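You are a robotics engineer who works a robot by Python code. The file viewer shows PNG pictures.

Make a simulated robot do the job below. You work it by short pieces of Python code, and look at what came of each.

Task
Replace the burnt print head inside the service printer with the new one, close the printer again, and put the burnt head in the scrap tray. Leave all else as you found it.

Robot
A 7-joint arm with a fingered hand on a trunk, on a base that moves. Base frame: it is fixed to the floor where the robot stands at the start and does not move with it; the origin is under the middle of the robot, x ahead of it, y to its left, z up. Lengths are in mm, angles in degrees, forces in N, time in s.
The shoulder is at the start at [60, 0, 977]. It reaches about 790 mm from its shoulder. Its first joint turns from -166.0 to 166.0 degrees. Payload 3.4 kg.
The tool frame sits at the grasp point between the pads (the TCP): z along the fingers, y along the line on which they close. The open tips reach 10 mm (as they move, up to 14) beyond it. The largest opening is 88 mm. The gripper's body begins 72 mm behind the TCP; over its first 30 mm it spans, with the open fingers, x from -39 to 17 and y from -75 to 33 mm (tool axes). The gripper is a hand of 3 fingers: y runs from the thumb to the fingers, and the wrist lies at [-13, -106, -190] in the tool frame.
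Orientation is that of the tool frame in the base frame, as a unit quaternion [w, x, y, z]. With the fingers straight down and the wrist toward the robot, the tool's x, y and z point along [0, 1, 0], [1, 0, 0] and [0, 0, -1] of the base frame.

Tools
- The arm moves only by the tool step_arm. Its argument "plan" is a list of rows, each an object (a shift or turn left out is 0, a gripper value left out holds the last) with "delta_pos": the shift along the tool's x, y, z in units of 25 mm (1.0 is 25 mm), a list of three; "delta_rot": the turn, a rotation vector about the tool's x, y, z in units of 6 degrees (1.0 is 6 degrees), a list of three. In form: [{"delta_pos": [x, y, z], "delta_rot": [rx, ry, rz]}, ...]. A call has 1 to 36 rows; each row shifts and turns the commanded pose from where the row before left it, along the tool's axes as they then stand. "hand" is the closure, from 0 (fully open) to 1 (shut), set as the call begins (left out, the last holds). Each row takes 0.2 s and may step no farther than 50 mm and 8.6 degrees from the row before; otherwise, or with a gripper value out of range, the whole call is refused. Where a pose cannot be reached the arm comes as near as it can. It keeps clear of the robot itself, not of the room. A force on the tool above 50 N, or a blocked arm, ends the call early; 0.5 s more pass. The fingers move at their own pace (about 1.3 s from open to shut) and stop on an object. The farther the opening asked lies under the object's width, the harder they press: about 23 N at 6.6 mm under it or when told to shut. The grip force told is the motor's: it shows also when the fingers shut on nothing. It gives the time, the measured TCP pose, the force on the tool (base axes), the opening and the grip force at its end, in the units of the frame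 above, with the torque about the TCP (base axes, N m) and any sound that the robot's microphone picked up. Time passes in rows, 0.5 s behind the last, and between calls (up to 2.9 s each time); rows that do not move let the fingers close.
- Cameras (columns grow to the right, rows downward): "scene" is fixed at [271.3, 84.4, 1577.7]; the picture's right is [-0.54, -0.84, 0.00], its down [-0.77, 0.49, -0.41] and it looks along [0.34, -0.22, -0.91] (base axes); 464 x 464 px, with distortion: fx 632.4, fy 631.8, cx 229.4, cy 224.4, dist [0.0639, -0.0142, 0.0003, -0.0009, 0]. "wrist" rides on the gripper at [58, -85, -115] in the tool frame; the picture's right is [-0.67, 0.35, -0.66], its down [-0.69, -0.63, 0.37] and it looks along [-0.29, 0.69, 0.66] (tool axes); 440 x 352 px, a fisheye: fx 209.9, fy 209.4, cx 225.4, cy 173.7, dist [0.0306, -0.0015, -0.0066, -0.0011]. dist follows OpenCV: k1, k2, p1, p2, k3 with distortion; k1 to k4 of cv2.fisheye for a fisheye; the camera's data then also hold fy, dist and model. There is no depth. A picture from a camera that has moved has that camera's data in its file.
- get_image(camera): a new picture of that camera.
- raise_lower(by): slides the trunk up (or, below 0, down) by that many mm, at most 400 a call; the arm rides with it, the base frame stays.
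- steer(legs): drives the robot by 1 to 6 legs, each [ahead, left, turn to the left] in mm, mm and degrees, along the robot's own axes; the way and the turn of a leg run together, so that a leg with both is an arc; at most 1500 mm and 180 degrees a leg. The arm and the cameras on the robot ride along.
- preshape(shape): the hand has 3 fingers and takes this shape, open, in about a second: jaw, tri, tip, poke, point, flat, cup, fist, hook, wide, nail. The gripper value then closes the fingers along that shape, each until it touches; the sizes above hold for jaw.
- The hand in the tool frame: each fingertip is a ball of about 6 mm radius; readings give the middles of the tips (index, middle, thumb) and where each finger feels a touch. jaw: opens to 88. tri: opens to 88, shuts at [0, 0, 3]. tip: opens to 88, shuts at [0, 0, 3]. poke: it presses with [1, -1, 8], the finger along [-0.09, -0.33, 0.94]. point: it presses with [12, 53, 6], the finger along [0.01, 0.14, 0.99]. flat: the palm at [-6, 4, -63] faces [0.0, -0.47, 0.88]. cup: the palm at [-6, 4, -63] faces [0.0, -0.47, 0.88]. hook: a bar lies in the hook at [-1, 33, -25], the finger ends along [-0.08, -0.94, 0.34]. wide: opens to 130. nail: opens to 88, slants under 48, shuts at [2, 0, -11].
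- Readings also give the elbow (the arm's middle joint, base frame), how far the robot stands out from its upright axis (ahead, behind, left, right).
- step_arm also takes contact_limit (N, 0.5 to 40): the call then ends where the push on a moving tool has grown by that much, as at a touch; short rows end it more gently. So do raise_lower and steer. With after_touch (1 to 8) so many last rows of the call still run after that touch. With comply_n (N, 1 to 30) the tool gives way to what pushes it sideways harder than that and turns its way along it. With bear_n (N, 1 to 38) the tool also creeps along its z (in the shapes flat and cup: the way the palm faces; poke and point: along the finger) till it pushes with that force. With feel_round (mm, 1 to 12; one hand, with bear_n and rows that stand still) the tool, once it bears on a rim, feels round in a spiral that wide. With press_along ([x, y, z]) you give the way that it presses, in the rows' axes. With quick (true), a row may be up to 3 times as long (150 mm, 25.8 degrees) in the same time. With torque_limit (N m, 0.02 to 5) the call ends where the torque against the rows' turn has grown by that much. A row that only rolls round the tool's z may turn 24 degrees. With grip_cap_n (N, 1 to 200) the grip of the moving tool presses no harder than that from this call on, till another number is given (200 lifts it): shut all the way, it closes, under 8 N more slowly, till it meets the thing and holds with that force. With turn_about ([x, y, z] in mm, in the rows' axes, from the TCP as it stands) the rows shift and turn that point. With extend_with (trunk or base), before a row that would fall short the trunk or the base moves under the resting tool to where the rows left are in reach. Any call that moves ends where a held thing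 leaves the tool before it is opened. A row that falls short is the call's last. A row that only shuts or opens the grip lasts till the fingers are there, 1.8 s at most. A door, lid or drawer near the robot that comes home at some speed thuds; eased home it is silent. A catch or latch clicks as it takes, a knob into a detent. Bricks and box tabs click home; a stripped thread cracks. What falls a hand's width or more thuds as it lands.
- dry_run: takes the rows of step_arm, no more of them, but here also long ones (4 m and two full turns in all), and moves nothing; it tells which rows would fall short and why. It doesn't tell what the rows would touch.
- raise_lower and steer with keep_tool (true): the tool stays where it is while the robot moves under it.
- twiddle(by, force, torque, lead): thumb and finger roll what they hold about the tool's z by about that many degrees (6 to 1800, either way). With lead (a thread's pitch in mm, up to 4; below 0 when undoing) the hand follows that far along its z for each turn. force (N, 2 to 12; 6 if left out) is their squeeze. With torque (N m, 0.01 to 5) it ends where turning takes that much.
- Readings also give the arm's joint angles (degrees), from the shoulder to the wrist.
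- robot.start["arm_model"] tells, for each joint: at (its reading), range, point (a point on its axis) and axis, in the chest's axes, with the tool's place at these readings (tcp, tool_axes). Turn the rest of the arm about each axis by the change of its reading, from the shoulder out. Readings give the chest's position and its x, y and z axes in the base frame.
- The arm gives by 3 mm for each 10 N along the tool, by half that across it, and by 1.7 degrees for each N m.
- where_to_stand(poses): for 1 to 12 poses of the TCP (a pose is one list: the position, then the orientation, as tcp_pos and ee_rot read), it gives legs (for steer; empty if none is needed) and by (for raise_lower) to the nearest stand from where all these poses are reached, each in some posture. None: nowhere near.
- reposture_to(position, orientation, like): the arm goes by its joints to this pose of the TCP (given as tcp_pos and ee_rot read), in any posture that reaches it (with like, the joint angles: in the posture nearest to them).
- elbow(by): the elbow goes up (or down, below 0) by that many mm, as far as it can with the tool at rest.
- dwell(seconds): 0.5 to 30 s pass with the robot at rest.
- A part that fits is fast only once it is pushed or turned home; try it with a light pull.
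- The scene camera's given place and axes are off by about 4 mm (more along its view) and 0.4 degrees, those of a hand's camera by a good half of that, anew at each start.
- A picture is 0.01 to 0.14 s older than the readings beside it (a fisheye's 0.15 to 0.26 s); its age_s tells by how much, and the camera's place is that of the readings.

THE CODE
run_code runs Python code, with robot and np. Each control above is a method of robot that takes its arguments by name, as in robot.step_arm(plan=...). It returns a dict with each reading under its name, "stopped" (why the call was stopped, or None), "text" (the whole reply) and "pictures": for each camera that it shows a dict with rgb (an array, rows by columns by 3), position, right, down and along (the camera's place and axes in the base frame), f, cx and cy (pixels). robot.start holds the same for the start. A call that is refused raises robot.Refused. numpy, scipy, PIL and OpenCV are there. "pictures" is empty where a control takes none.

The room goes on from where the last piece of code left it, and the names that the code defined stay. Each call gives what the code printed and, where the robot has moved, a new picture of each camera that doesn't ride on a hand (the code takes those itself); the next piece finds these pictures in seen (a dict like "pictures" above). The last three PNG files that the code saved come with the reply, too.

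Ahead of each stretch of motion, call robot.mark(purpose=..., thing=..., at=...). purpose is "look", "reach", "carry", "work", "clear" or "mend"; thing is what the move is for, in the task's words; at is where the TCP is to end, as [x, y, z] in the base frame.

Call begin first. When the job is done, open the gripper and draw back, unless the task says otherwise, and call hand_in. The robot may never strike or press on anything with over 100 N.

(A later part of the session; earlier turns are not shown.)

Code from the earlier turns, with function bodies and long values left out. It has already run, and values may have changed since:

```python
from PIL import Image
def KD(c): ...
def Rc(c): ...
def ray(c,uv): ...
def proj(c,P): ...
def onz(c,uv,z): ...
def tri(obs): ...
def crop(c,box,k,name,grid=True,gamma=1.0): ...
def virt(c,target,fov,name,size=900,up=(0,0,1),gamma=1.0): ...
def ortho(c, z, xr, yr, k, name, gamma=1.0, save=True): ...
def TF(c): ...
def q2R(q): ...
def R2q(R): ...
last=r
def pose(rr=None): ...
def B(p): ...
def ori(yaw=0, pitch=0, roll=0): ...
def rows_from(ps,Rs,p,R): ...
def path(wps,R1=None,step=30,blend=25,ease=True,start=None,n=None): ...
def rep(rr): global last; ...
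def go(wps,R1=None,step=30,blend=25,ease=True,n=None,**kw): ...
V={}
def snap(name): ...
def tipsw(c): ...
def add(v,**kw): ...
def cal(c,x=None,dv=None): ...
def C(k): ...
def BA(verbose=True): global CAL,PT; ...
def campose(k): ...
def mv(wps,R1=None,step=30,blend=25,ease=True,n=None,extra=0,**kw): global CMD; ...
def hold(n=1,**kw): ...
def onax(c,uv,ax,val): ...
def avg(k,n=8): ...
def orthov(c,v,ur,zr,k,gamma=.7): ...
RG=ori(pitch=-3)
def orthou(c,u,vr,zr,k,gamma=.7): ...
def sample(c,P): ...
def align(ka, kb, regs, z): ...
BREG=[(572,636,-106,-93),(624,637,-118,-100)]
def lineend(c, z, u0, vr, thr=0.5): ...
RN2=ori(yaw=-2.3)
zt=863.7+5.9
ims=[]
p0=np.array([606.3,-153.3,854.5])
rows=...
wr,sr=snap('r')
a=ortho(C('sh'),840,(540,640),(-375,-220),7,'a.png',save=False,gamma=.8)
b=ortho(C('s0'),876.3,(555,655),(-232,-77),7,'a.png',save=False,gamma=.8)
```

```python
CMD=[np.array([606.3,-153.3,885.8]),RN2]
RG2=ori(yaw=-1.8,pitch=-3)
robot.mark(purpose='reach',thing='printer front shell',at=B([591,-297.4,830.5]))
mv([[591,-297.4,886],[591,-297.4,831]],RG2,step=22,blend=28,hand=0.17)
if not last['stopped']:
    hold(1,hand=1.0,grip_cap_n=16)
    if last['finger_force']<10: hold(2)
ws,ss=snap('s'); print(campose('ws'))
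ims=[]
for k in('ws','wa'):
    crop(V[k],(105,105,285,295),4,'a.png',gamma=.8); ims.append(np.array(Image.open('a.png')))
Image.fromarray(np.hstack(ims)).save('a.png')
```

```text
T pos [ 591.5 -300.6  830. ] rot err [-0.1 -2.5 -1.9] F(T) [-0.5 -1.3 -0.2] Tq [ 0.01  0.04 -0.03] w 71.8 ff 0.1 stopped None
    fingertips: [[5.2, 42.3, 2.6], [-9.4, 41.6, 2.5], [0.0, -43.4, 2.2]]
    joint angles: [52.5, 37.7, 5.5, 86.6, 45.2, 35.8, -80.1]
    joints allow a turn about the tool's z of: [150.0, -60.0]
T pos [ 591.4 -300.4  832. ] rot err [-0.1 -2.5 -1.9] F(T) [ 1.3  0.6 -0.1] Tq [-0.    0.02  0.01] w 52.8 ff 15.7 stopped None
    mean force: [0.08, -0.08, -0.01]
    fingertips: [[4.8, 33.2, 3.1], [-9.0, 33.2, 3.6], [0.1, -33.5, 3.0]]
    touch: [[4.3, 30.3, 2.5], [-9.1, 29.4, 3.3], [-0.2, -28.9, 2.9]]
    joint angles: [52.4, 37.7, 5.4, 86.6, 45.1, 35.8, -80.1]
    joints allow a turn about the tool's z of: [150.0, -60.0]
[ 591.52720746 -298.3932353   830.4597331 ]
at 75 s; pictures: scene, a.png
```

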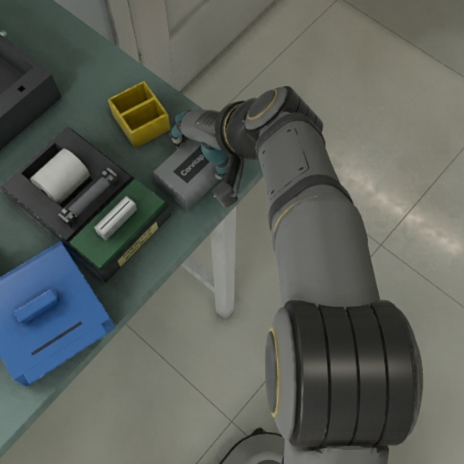

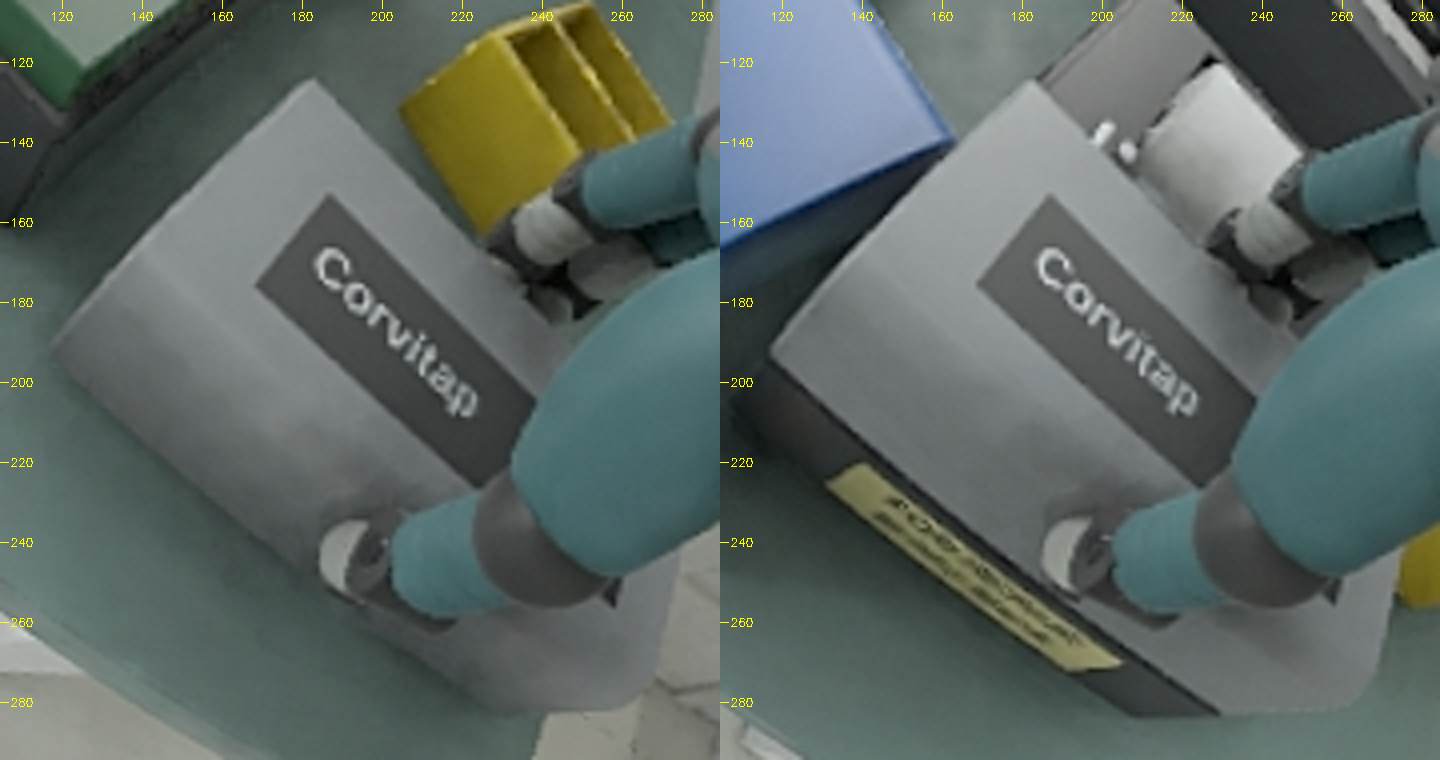

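```python
robot.mark(purpose='carry',thing='printer front shell',at=B([604.8,-154,867.5]))
mv([[591,-297.4,925],[604.8,-154,925],[604.8,-154,884]],RG,step=22,blend=22)
wt,st=snap('t'); avg('wt',4); avg('st',4); print(campose('wt'))
ims=[]
for k in('wt','wb','wa'):
    crop(V[k],(95,105,285,295),3,'a.png',gamma=.8); ims.append(np.array(Image.open('a.png')))
Image.fromarray(np.hstack(ims)).save('a.png')
dz=884-867.5
a=ortho(C('st'),876.3+dz,(555,655),(-232,-77),5,'b.png',save=False,gamma=.8); b=ortho(C('s0'),876.3,(555,655),(-232,-77),5,'b.png',save=False,gamma=.8)
c_=ortho(C('wt'),876.3+dz,(555,655),(-232,-77),5,'b.png',save=False,gamma=.8); d_=ortho(C('wa'),876.3,(555,655),(-232,-77),5,'b.png',save=False,gamma=.8)
Image.fromarray(np.vstack([np.hstack([a,c_]),np.hstack([b,d_])])).save('b.png')
```

```text
T pos [ 604.5 -154.2  884.8] rot err [ 0.2 -2.8  0.3] F(T) [-0.5 -0.4  0.3] Tq [ 0.    0.04 -0.01] w 53.1 ff 15.8 stopped None
    fingertips: [[4.8, 33.2, 3.1], [-9.0, 33.2, 3.6], [0.1, -33.5, 3.0]]
    touch: [[5.1, 30.4, 2.9], [-9.3, 29.9, 2.1], [-0.2, -29.2, 2.2]]
    joint angles: [40.3, 16.2, 8.3, 108.7, 43.4, 27.5, -67.4]
    joints allow a turn about the tool's z of: [20.0, -120.0]
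noise 4.440834386215302
noise 0.6400554162100046
[ 604.66474121 -153.00770214  883.9196357 ]
at 79 s; pictures: scene, a.png, b.png
```

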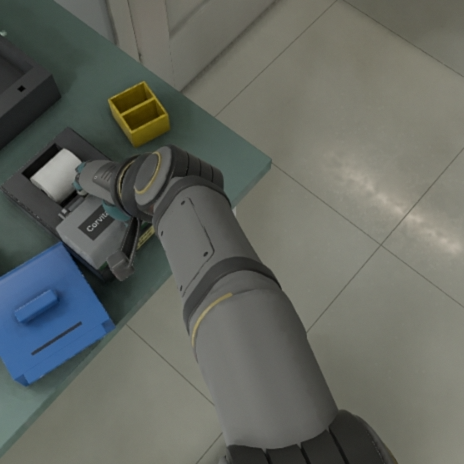

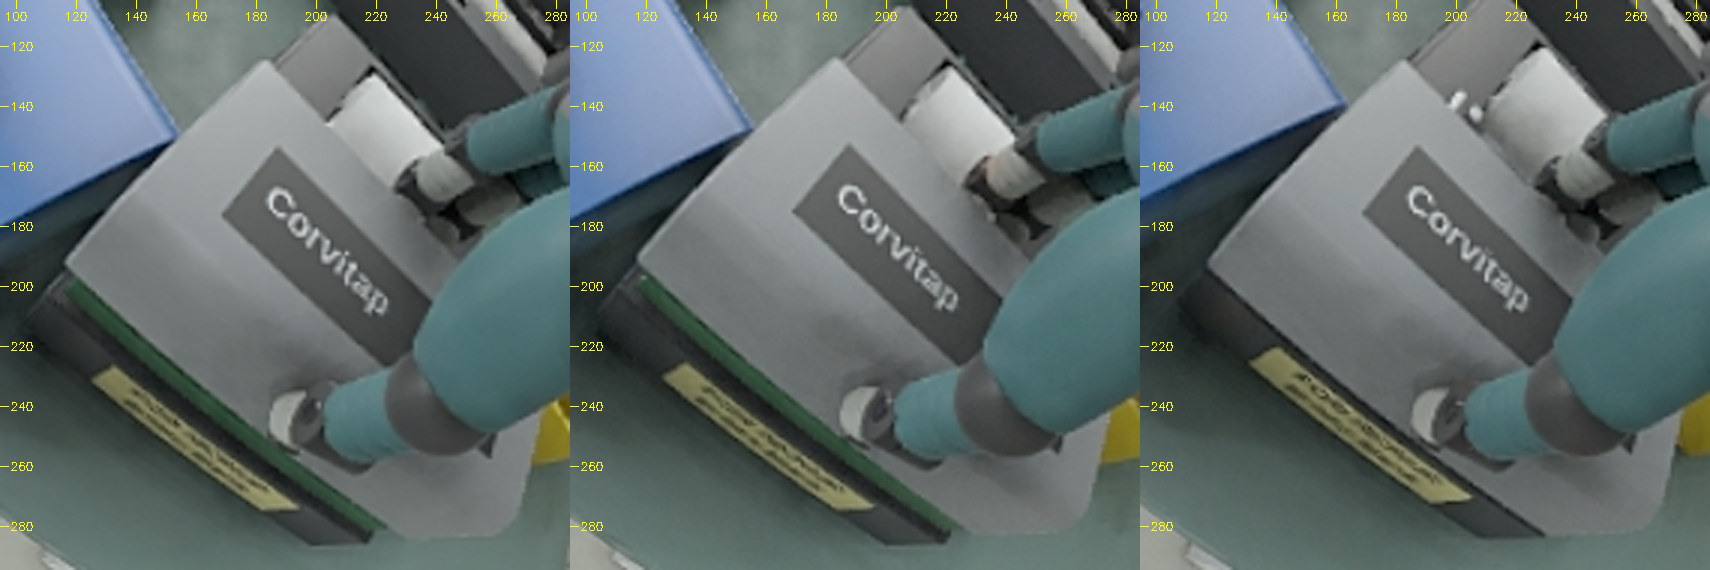

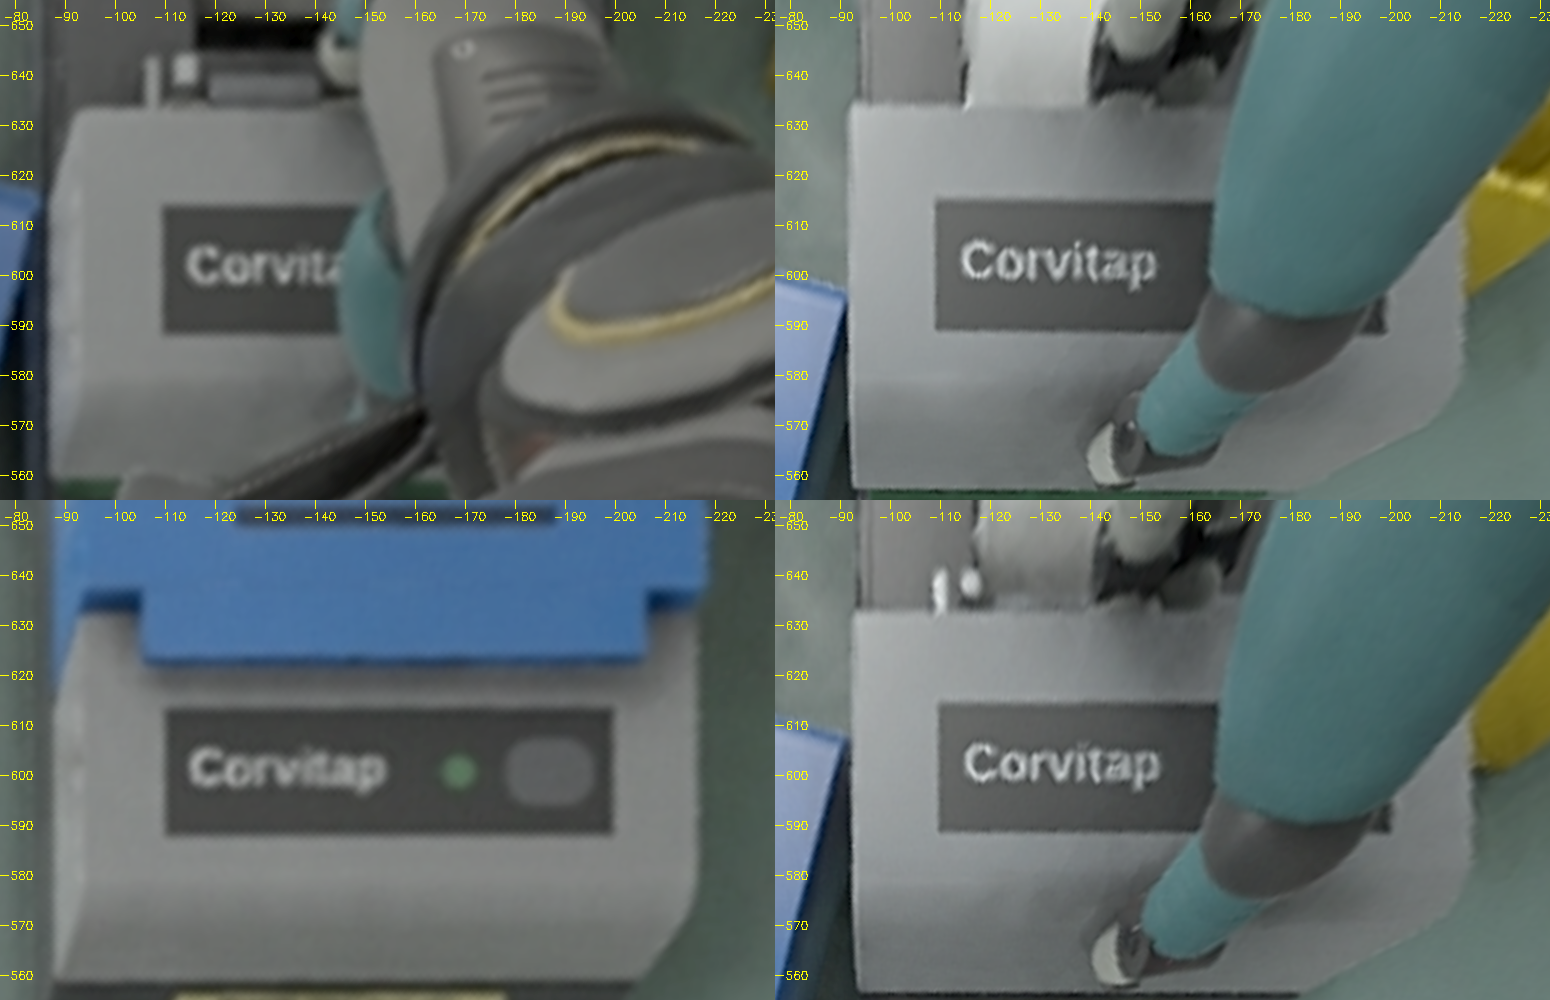

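```python
robot.mark(purpose='work',thing='printer front shell',at=B([604.7,-154.4,867.5]))
mv([[604.7,-154.4,880],[604.7,-154.4,867]],step=2.5,ease=False,blend=2,contact_limit=4)
wu,su=snap('u'); print(campose('wu'))
ims=[]
for k in('wu','wa'):
    crop(V[k],(95,105,285,295),4,'a.png',gamma=.8); ims.append(np.array(Image.open('a.png')))
Image.fromarray(np.hstack(ims)).save('a.png')
```

```text
T pos [ 603.9 -156.5  868.1] rot err [ 0.3 -2.9  0.1] F(T) [ 0.9  1.1 -0.5] Tq [0.02 0.07 0.02] w 53.1 ff 16.3 stopped None
    fingertips: [[4.8, 33.2, 3.1], [-9.0, 33.2, 3.6], [0.1, -33.5, 3.0]]
    touch: [[5.3, 30.4, 3.6], [-9.2, 28.7, 3.4], [-0.3, -30.6, 2.3]]
    joint angles: [41.6, 18.2, 9.6, 109.5, 46.3, 25.4, -71.3]
    joints allow a turn about the tool's z of: [20.0, -120.0]
[ 603.98101978 -154.37526574  868.2982206 ]
at 80 s; pictures: scene, a.png
```

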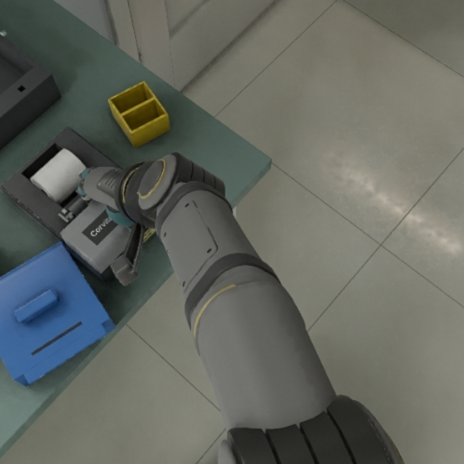

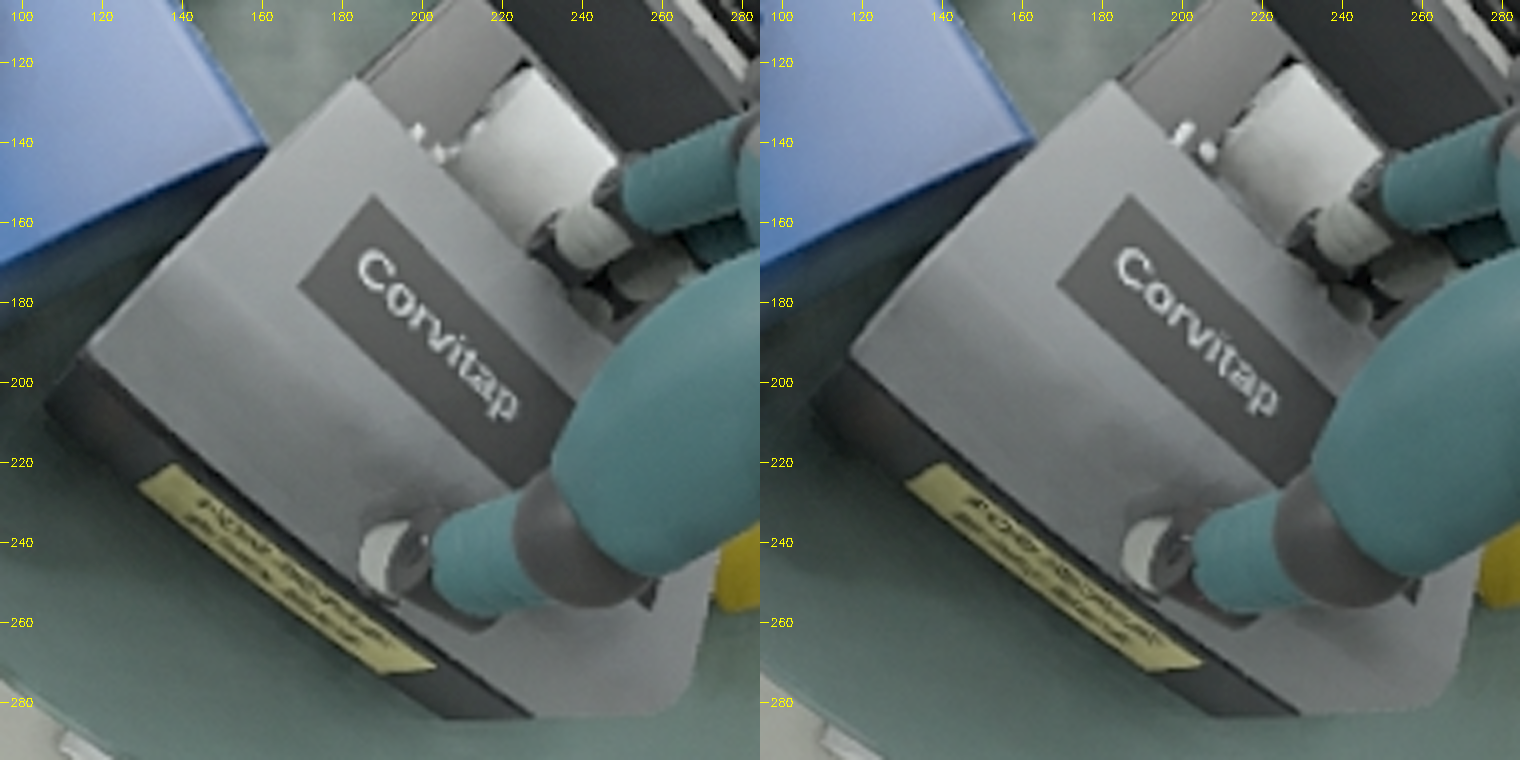

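```python
hold(8,bear_n=13)
wv,sv=snap('v'); print(campose('wv'))
ims=[]
for k in('wv','wa'):
    crop(V[k],(95,105,285,295),4,'a.png',gamma=.8); ims.append(np.array(Image.open('a.png')))
Image.fromarray(np.hstack(ims)).save('a.png')
ortho(C('sh'),846,(515,680),(-100,70),6,'b.png',gamma=.8)
```

```text
T pos [ 604.4 -156.   866.1] rot err [ 0.2 -3.   0.1] F(T) [-2.3  1.4 12. ] Tq [0.01 0.14 0.01] w 53.1 ff 15.8 stopped None
    mean force: [-1.56, 1.08, 10.75]
    fingertips: [[4.9, 31.4, 3.2], [-9.0, 33.2, 3.6], [0.1, -33.5, 3.0]]
    touch: [[5.3, 28.4, 3.2], [-9.5, 27.5, 2.5], [-0.1, -30.2, 2.0]]
    joint angles: [41.7, 18.6, 9.7, 109.5, 46.5, 24.9, -71.6]
    joints allow a turn about the tool's z of: [20.0, -120.0]
    heard: snap
[ 605.38217198 -153.17071531  866.399487  ]
at 82 s; pictures: scene, a.png, b.png
```

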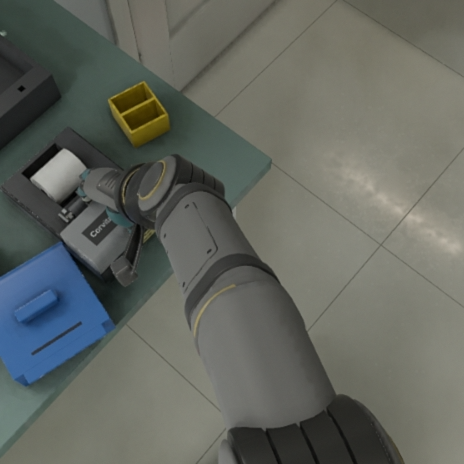

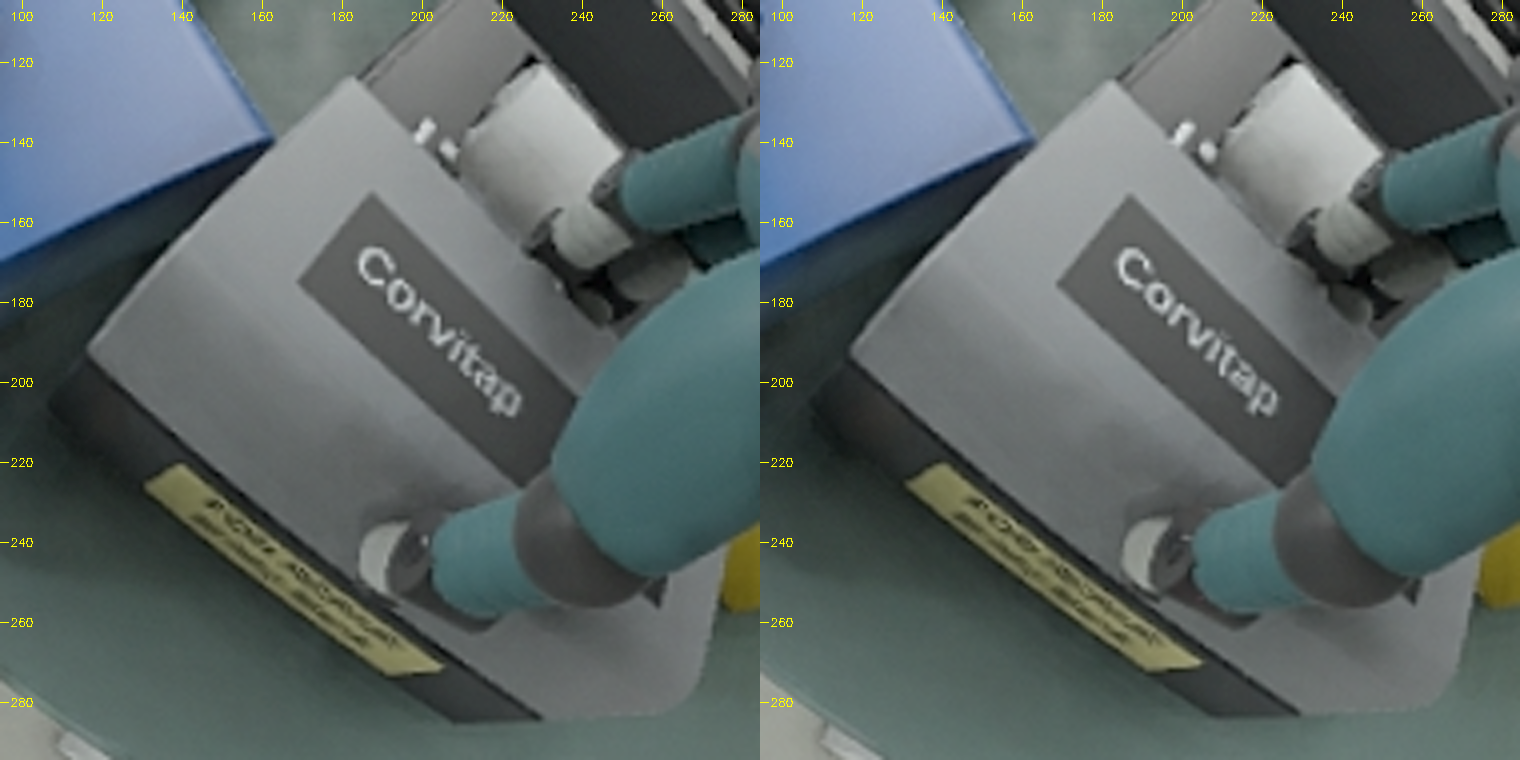

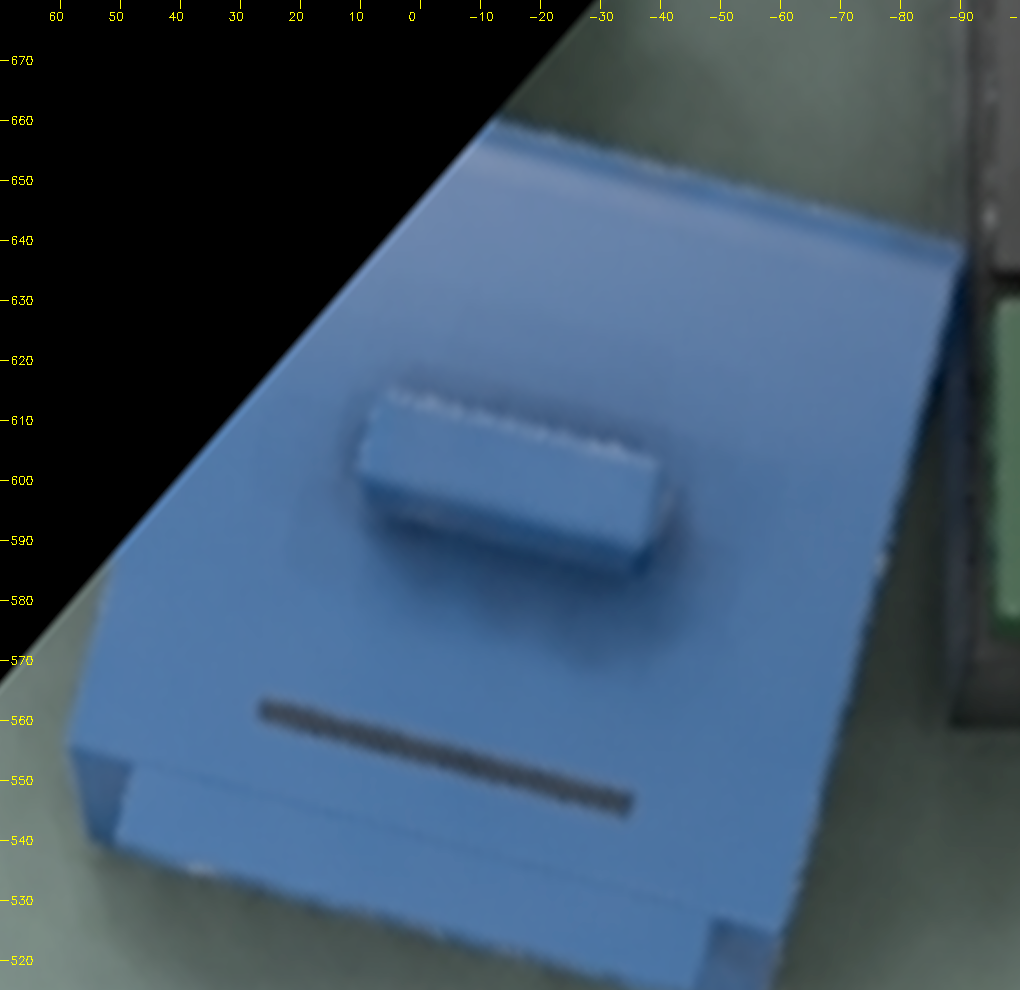

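```python
robot.mark(purpose='clear',thing='printer front shell',at=B([604.7,-154.4,897]))
p0=np.array([604.7,-154.4,862.5])
rows=path([p0+[0,0,5]],start=(p0,RG),n=1)+[{'delta_pos':[0,0,0]}]*2+path([[604.7,-154.4,897]],start=(p0+[0,0,5],RG),step=14)
rep(robot.step_arm(plan=rows,hand=0.2))
wx,sx=snap('x'); cp=campose('wx'); print(cp)
CMD=[np.array([604.7,-154.4,(cp[2]+pose()[0][2])/2]),RG]
RL=ori(yaw=-14.4)
robot.mark(purpose='reach',thing='printer cover',at=B([598.4,-14.3,856.5]))
mv([[603,-120,905],[598.4,-14.3,900],[598.4,-14.3,874]],RL,step=26,blend=22,hand=0.55)
wy,sy=snap('y'); print(campose('wy'))
crop(wy,(60,90,320,340),4,'a.png',gamma=.8)
ortho(C('wy'),846,(515,680),(-100,70),5,'b.png',gamma=.8)
```

```text
T pos [ 604.5 -156.5  894.6] rot err [ 0.3 -2.9  0.1] F(T) [-0.4 -0.9 -0.4] Tq [0.03 0.02 0.02] w 70.3 ff 0.1 stopped None
    fingertips: [[5.0, 40.3, 2.8], [-9.1, 41.2, 3.6], [-0.7, -41.5, 2.6]]
    joint angles: [39.8, 15.3, 7.5, 107.8, 41.9, 28.9, -65.5]
    joints allow a turn about the tool's z of: [20.0, -110.0]
[ 604.55291239 -154.5532416   893.19606721]
T pos [598.  -15.3 874.9] rot err [  0.3   0.1 -14.3] F(T) [-0.2 -0.   0.5] Tq [ 0.03  0.01 -0.02] w 38.9 ff 0.1 stopped None
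    fingertips: [[5.0, 25.8, 2.9], [-8.6, 24.6, 2.5], [-0.6, -26.1, 1.4]]
    joint angles: [8.2, 5.9, 1.2, 122.6, -16.2, 15.4, 21.4]
    joints allow a turn about the tool's z of: [0.0, 0.0]
[599.95259326 -12.67374622 873.97650981]
at 86 s; pictures: scene, a.png, b.png
```

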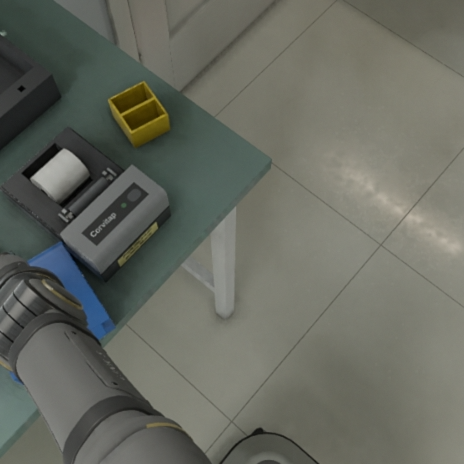

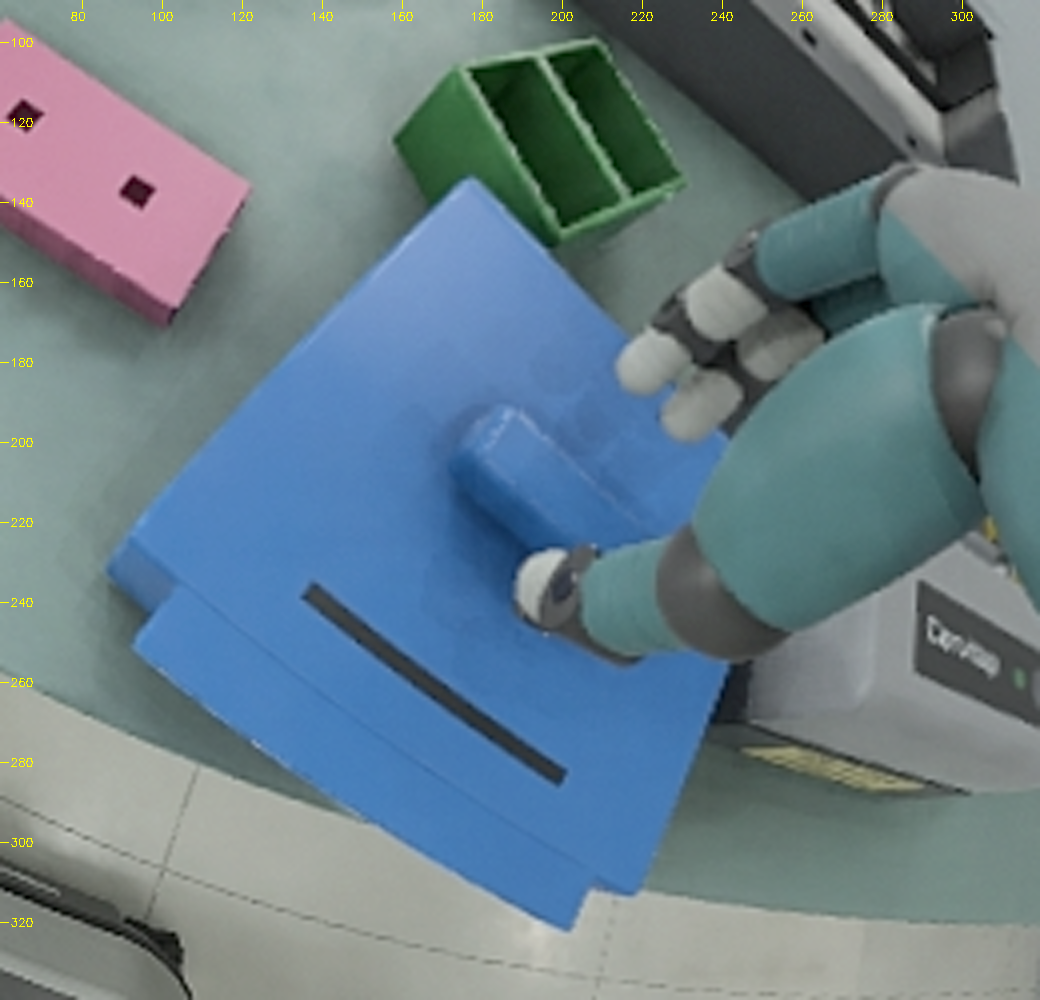

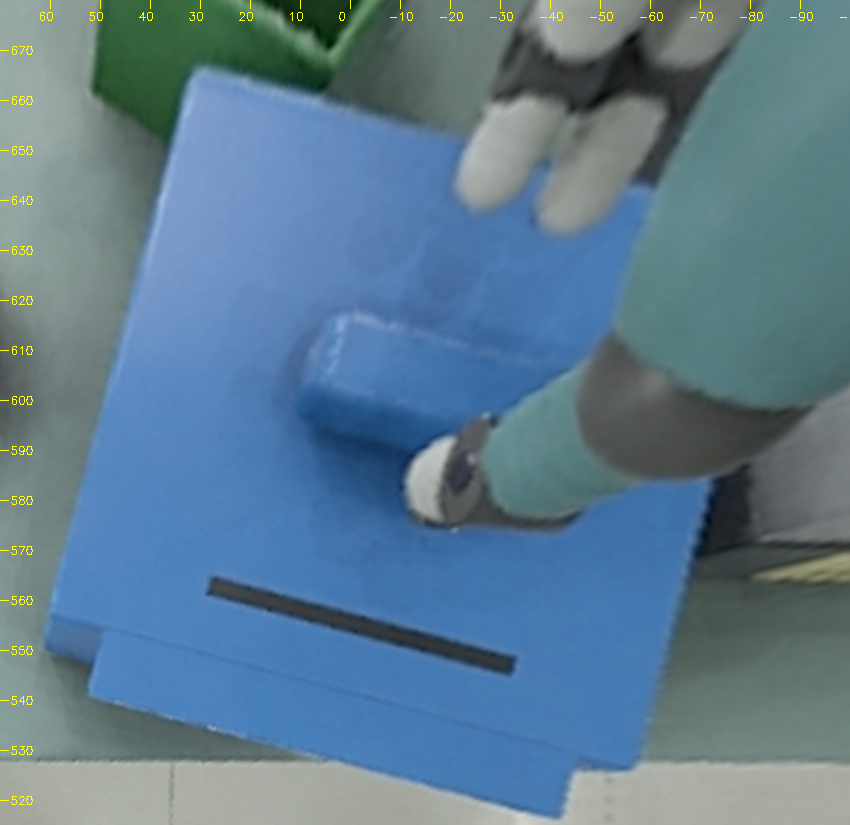

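```python
mv([[598.2,-14.3,856.3]],step=6,ease=False,contact_limit=3)
hold(1,hand=1.0,grip_cap_n=12)
if last['finger_force']<8: hold(2)
wz,sz=snap('z')
robot.mark(purpose='carry',thing='printer cover',at=B([695.5,-153,892]))
mv([[598.2,-14.3,900]],step=10)
wA,sA=snap('A')
ims=[]
for k in('wz','wA','w5'):
    crop(V[k],(75,105,275,335),3,'a.png',gamma=.8); ims.append(np.array(Image.open('a.png')))
Image.fromarray(np.hstack(ims)).save('a.png')
```

```text
T pos [598.1 -14.  855.9] rot err [  0.3   0.1 -14.3] F(T) [ 0.4 -0.4  0.2] Tq [-0.01 -0.02 -0.03] w 38.9 ff 0.0 stopped None
    fingertips: [[5.0, 25.8, 2.9], [-8.6, 24.6, 2.5], [-0.6, -26.1, 1.4]]
    joint angles: [6.5, 8.1, -0.6, 123.9, -19.8, 12.1, 25.3]
    joints allow a turn about the tool's z of: [0.0, 0.0]
T pos [598.  -14.1 855.8] rot err [  0.3   0.1 -14.3] F(T) [-0.1  0.9 -0.7] Tq [-0.04 -0.02  0.02] w 10.9 ff 11.6 stopped None
    mean force: [0.11, 0.12, 0.12]
    fingertips: [[4.7, 11.2, 2.4], [-8.8, 10.8, 4.3], [0.0, -12.6, 2.9]]
    touch: [[5.5, 6.6, 2.7], [-8.8, 7.0, 4.3], [0.7, -8.9, 2.5]]
    joint angles: [6.5, 8.1, -0.6, 123.9, -19.8, 12.1, 25.3]
    joints allow a turn about the tool's z of: [0.0, 0.0]
T pos [599.4 -14.6 901.4] rot err [  0.3   0.1 -14.3] F(T) [-0.6  0.1 -0.8] Tq [ 0.   -0.03  0.  ] w 10.8 ff 12.3 stopped None
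    fingertips: [[4.8, 9.3, 3.0], [-8.9, 10.0, 3.7], [0.0, -12.6, 2.9]]
    touch: [[4.1, 6.6, 2.1], [-8.9, 6.2, 2.8], [-0.2, -8.9, 3.5]]
    joint angles: [9.1, 2.9, 2.0, 120.8, -12.3, 20.1, 17.4]
    joints allow a turn about the tool's z of: [0.0, 0.0]
at 91 s; pictures: scene, a.png
```

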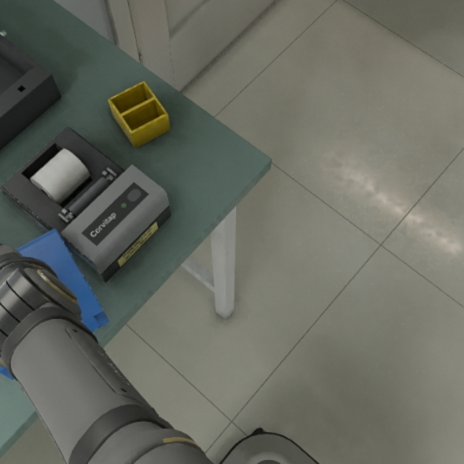

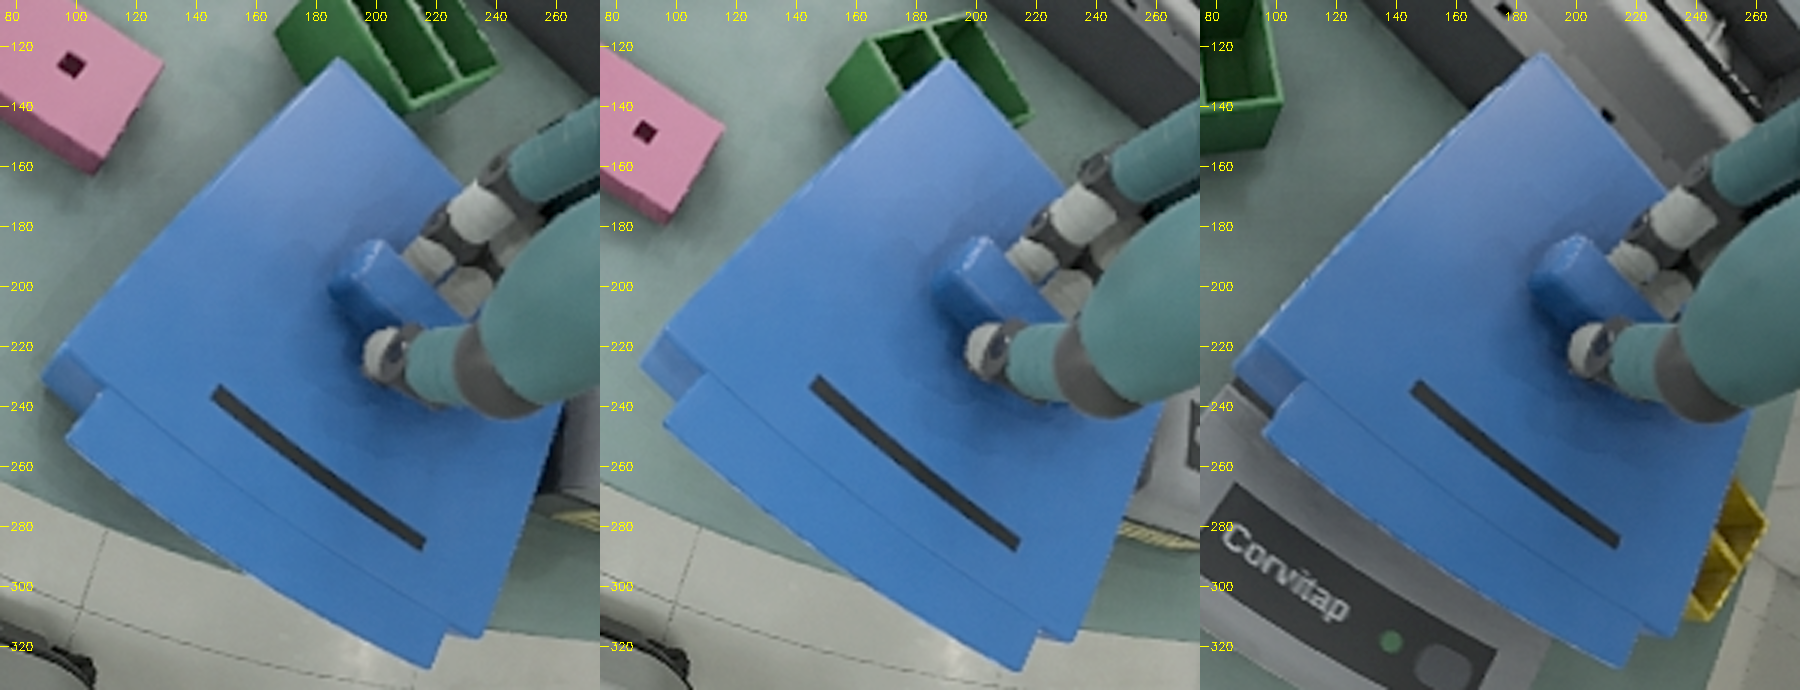

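```python
def slotpose(c,z,guess,half=42):
    # fit the dark slot in a rectified view; returns centre (u,v), yaw, length
    us=np.arange(guess[0]-16,guess[0]+16,.25); vs=np.arange(guess[1]-half,guess[1]+half,.25)
    U,Vv=np.meshgrid(us,vs); P=np.stack([U,Vv,np.full_like(U,z)],-1).reshape(-1,3)
    g=sample(c,P); b=g[:,2]; bg=np.median(b)
    from scipy.ndimage import label
    m=(b<bg*.68).reshape(U.shape); L,n=label(m); k=np.argmax(np.bincount(L.ravel())[1:])+1; Q=P[(L==k).ravel()][:,:2]
    mu=Q.mean(0); e,vv=np.linalg.eigh(np.cov(Q.T)); d=vv[:,1]*np.sign(vv[1,1]); t=(Q-mu)@d
    return (mu+d*(t.max()+t.min())/2).round(2),round(float(np.degrees(np.arctan2(-d[0],d[1]))),2),round(float(np.ptp(t)),1)
print('s0',slotpose(C('s0'),881.5,(650,-155)),'w2',slotpose(C('w2'),881.5,(650,-155)),'w5',slotpose(C('w5'),928.5,(650,-155)))
print('wz',slotpose(C('wz'),845.5,(554,-4)),'wA',slotpose(C('wA'),889.5,(554,-4)))
for i in range(8):
    rr=robot.get_image(camera='wrist'); c=cal(TF(rr['pictures']['wrist'])); print(rr['text'][:60].replace('\n',' '),rr['taken'],slotpose(c,889.5,(554,-4)))
```

```text
s0 (array([ 649.21, -155.  ]), 0.2, 63.0) w2 (array([ 649.17, -155.25]), 0.11, 64.5) w5 (array([ 650.21, -155.12]), -1.54, 63.8)
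wz (array([553.72,  -5.31]), -14.78, 64.0) wA (array([553.46,  -4.59]), -17.12, 64.4)
taken  (array([553.46,  -4.6 ]), -17.13, 64.5)
taken  (array([553.45,  -4.61]), -17.11, 64.5)
taken  (array([553.45,  -4.61]), -17.11, 64.5)
taken  (array([553.46,  -4.57]), -17.11, 64.4)
taken  (array([553.45,  -4.61]), -17.11, 64.5)
taken  (array([553.46,  -4.58]), -17.11, 64.4)
taken  (array([553.46,  -4.58]), -17.12, 64.4)
taken  (array([553.46,  -4.59]), -17.11, 64.4)
at 91 s; pictures: none, as the robot has not moved
```

```python
RL2=ori(yaw=2.8)
mv([[598.2,-14.3,958],[695.3,-153.5,958],[695.3,-153.5,940]],RL2,step=16,blend=26)
wB,sB=snap('B'); print(campose('wB'))
def lidcheck(k,zt):
    c=C(k); s=slotpose(c,zt,(650,-155))
    d=align(k,'w2',[(585,618,-125,-104),(585,618,-205,-160)],876.4)
    print(k,'slot',s,'world offset of view',d,'slot corrected',(s[0]-d[0]).round(2))
    return s,d
lidcheck('w5',929); lidcheck('wB',929.5)
ims=[]
for k in('wB','w5'):
    crop(V[k],(35,105,275,352),3,'a.png',gamma=.8); ims.append(np.array(Image.open('a.png')))
Image.fromarray(np.hstack(ims)).save('a.png')
ims=[]
for k in('sB','s5'):
    crop(V[k],(0,150,110,270),7,'b.png',gamma=.7); ims.append(np.array(Image.open('b.png')))
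Image.fromarray(np.hstack(ims)).save('b.png')
```

```text
T pos [ 695.  -154.6  938.2] rot err [0.  0.2 3. ] F(T) [ 0.3  0.3 -0.6] Tq [-0.02 -0.03 -0.02] w 10.9 ff 12.1 stopped None
    fingertips: [[3.8, 9.9, 3.6], [-9.0, 11.4, 3.7], [-0.1, -13.6, 2.1]]
    touch: [[5.1, 7.2, 3.5], [-8.3, 7.7, 2.8], [0.1, -9.2, 1.6]]
    joint angles: [28.3, 30.8, 2.4, 75.3, 23.8, 43.6, -42.6]
    joints allow a turn about the tool's z of: [110.0, -50.0]
[ 696.13113556 -154.23364757  939.27128716]
w5 slot (array([ 650.04, -154.99]), -1.53, 63.6) world offset of view (array([0.86, 0.34]), np.float64(0.949)) slot corrected [ 649.18 -155.33]
wB slot (array([ 650.28, -158.5 ]), 1.66, 63.6) world offset of view (array([-0.32,  0.14]), np.float64(0.947)) slot corrected [ 650.6  -158.64]
at 95 s; pictures: scene, a.png, b.png
```

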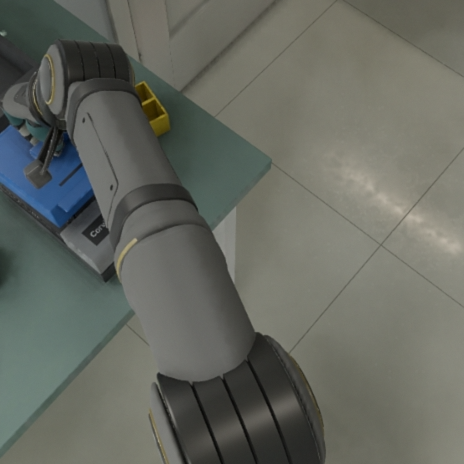

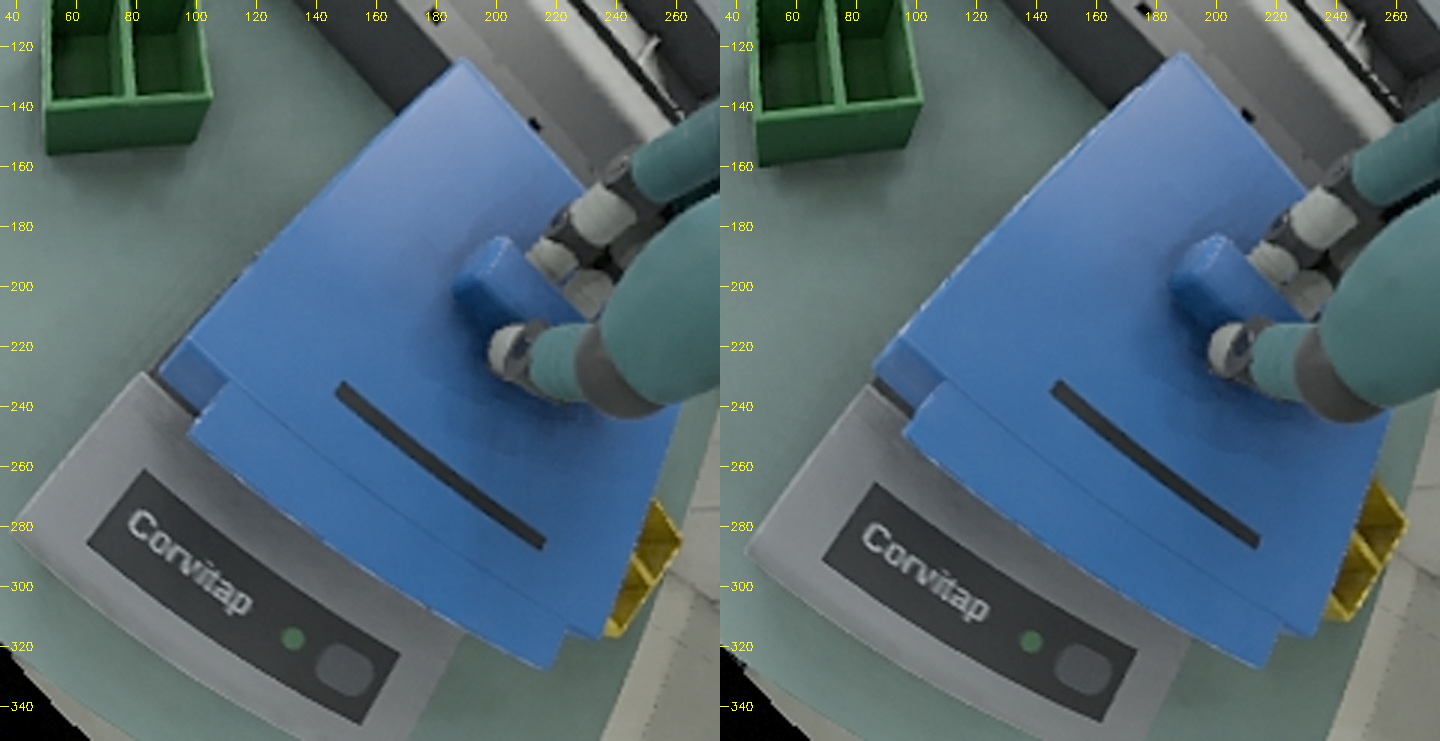

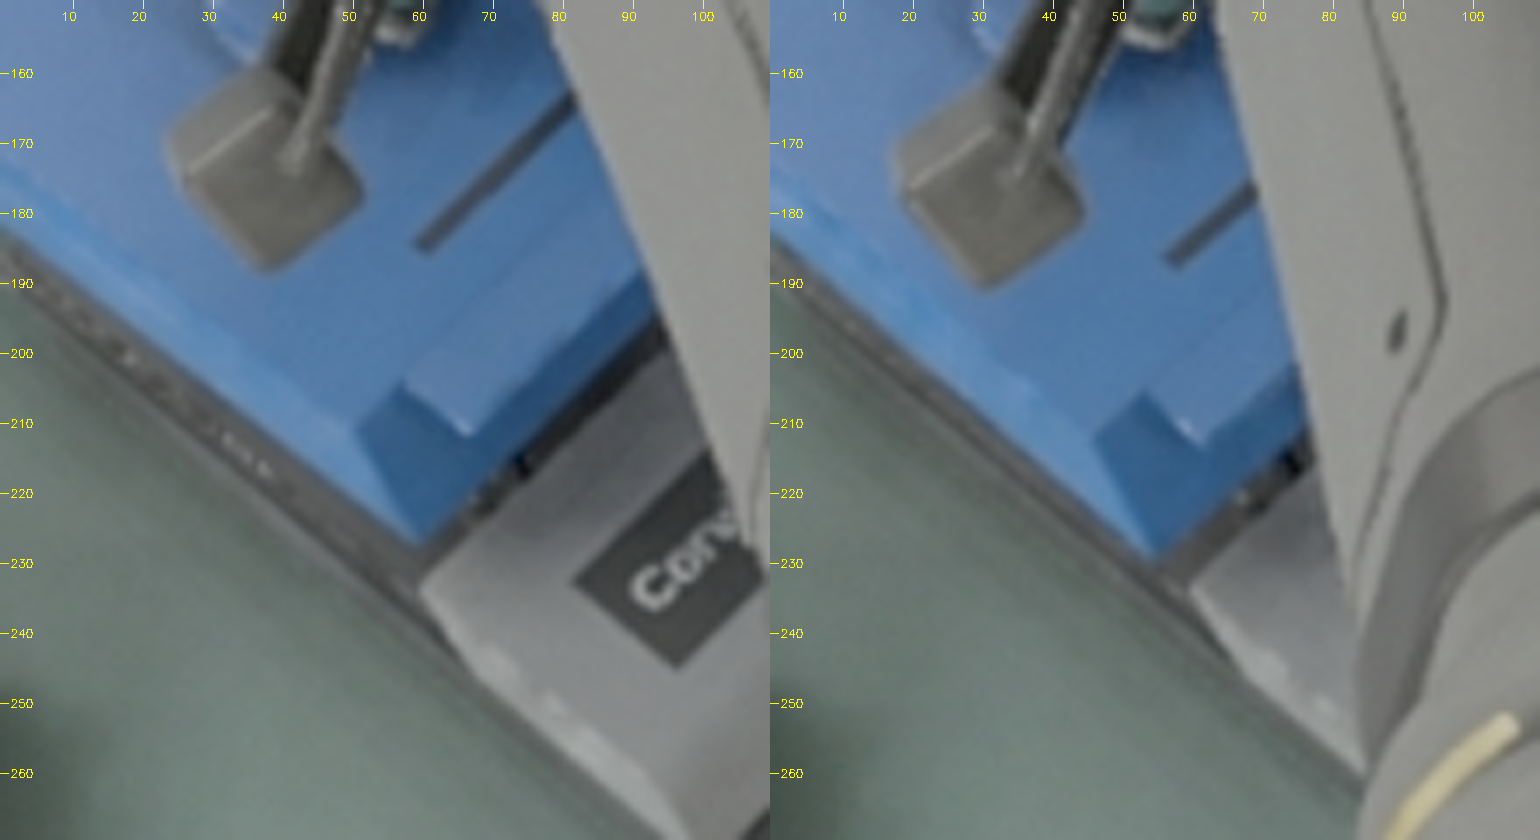

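```python
avg('wB',4)
for k,a,b in(('sB',(50,211.3),(59.7,227.5)),('s5',(46,212.3),(54.7,230))):
    print(k,onz(C(k),a,929).round(1),onz(C(k),b,887).round(1))
print('s0',onz(C('s0'),(57.7,228.7),881.5).round(1),onz(C('s0'),(65,243.5),839.5).round(1))
a=ortho(C('wB'),929,(610,770),(-230,-80),5,'a.png',save=False,gamma=.8); b=ortho(C('w2'),881.5,(610,770),(-230,-80),5,'a.png',save=False,gamma=.8)
Image.fromarray(np.hstack([a,b])).save('a.png')
a=ortho(C('sB'),929,(600,760),(-230,-80),5,'a.png',save=False,gamma=.7); b=ortho(C('s0'),881.5,(600,760),(-230,-80),5,'a.png',save=False,gamma=.7)
Image.fromarray(np.hstack([a,b])).save('b.png')
```

```text
noise 4.043696998469666
sB [633.3 -97.7 929. ] [632.  -96.8 887. ]
s5 [635.8 -94.  929. ] [634.1 -90.9 887. ]
s0 [635.4 -95.  881.5] [635.1 -92.6 839.5]
at 95 s; pictures: a.png, b.png
```

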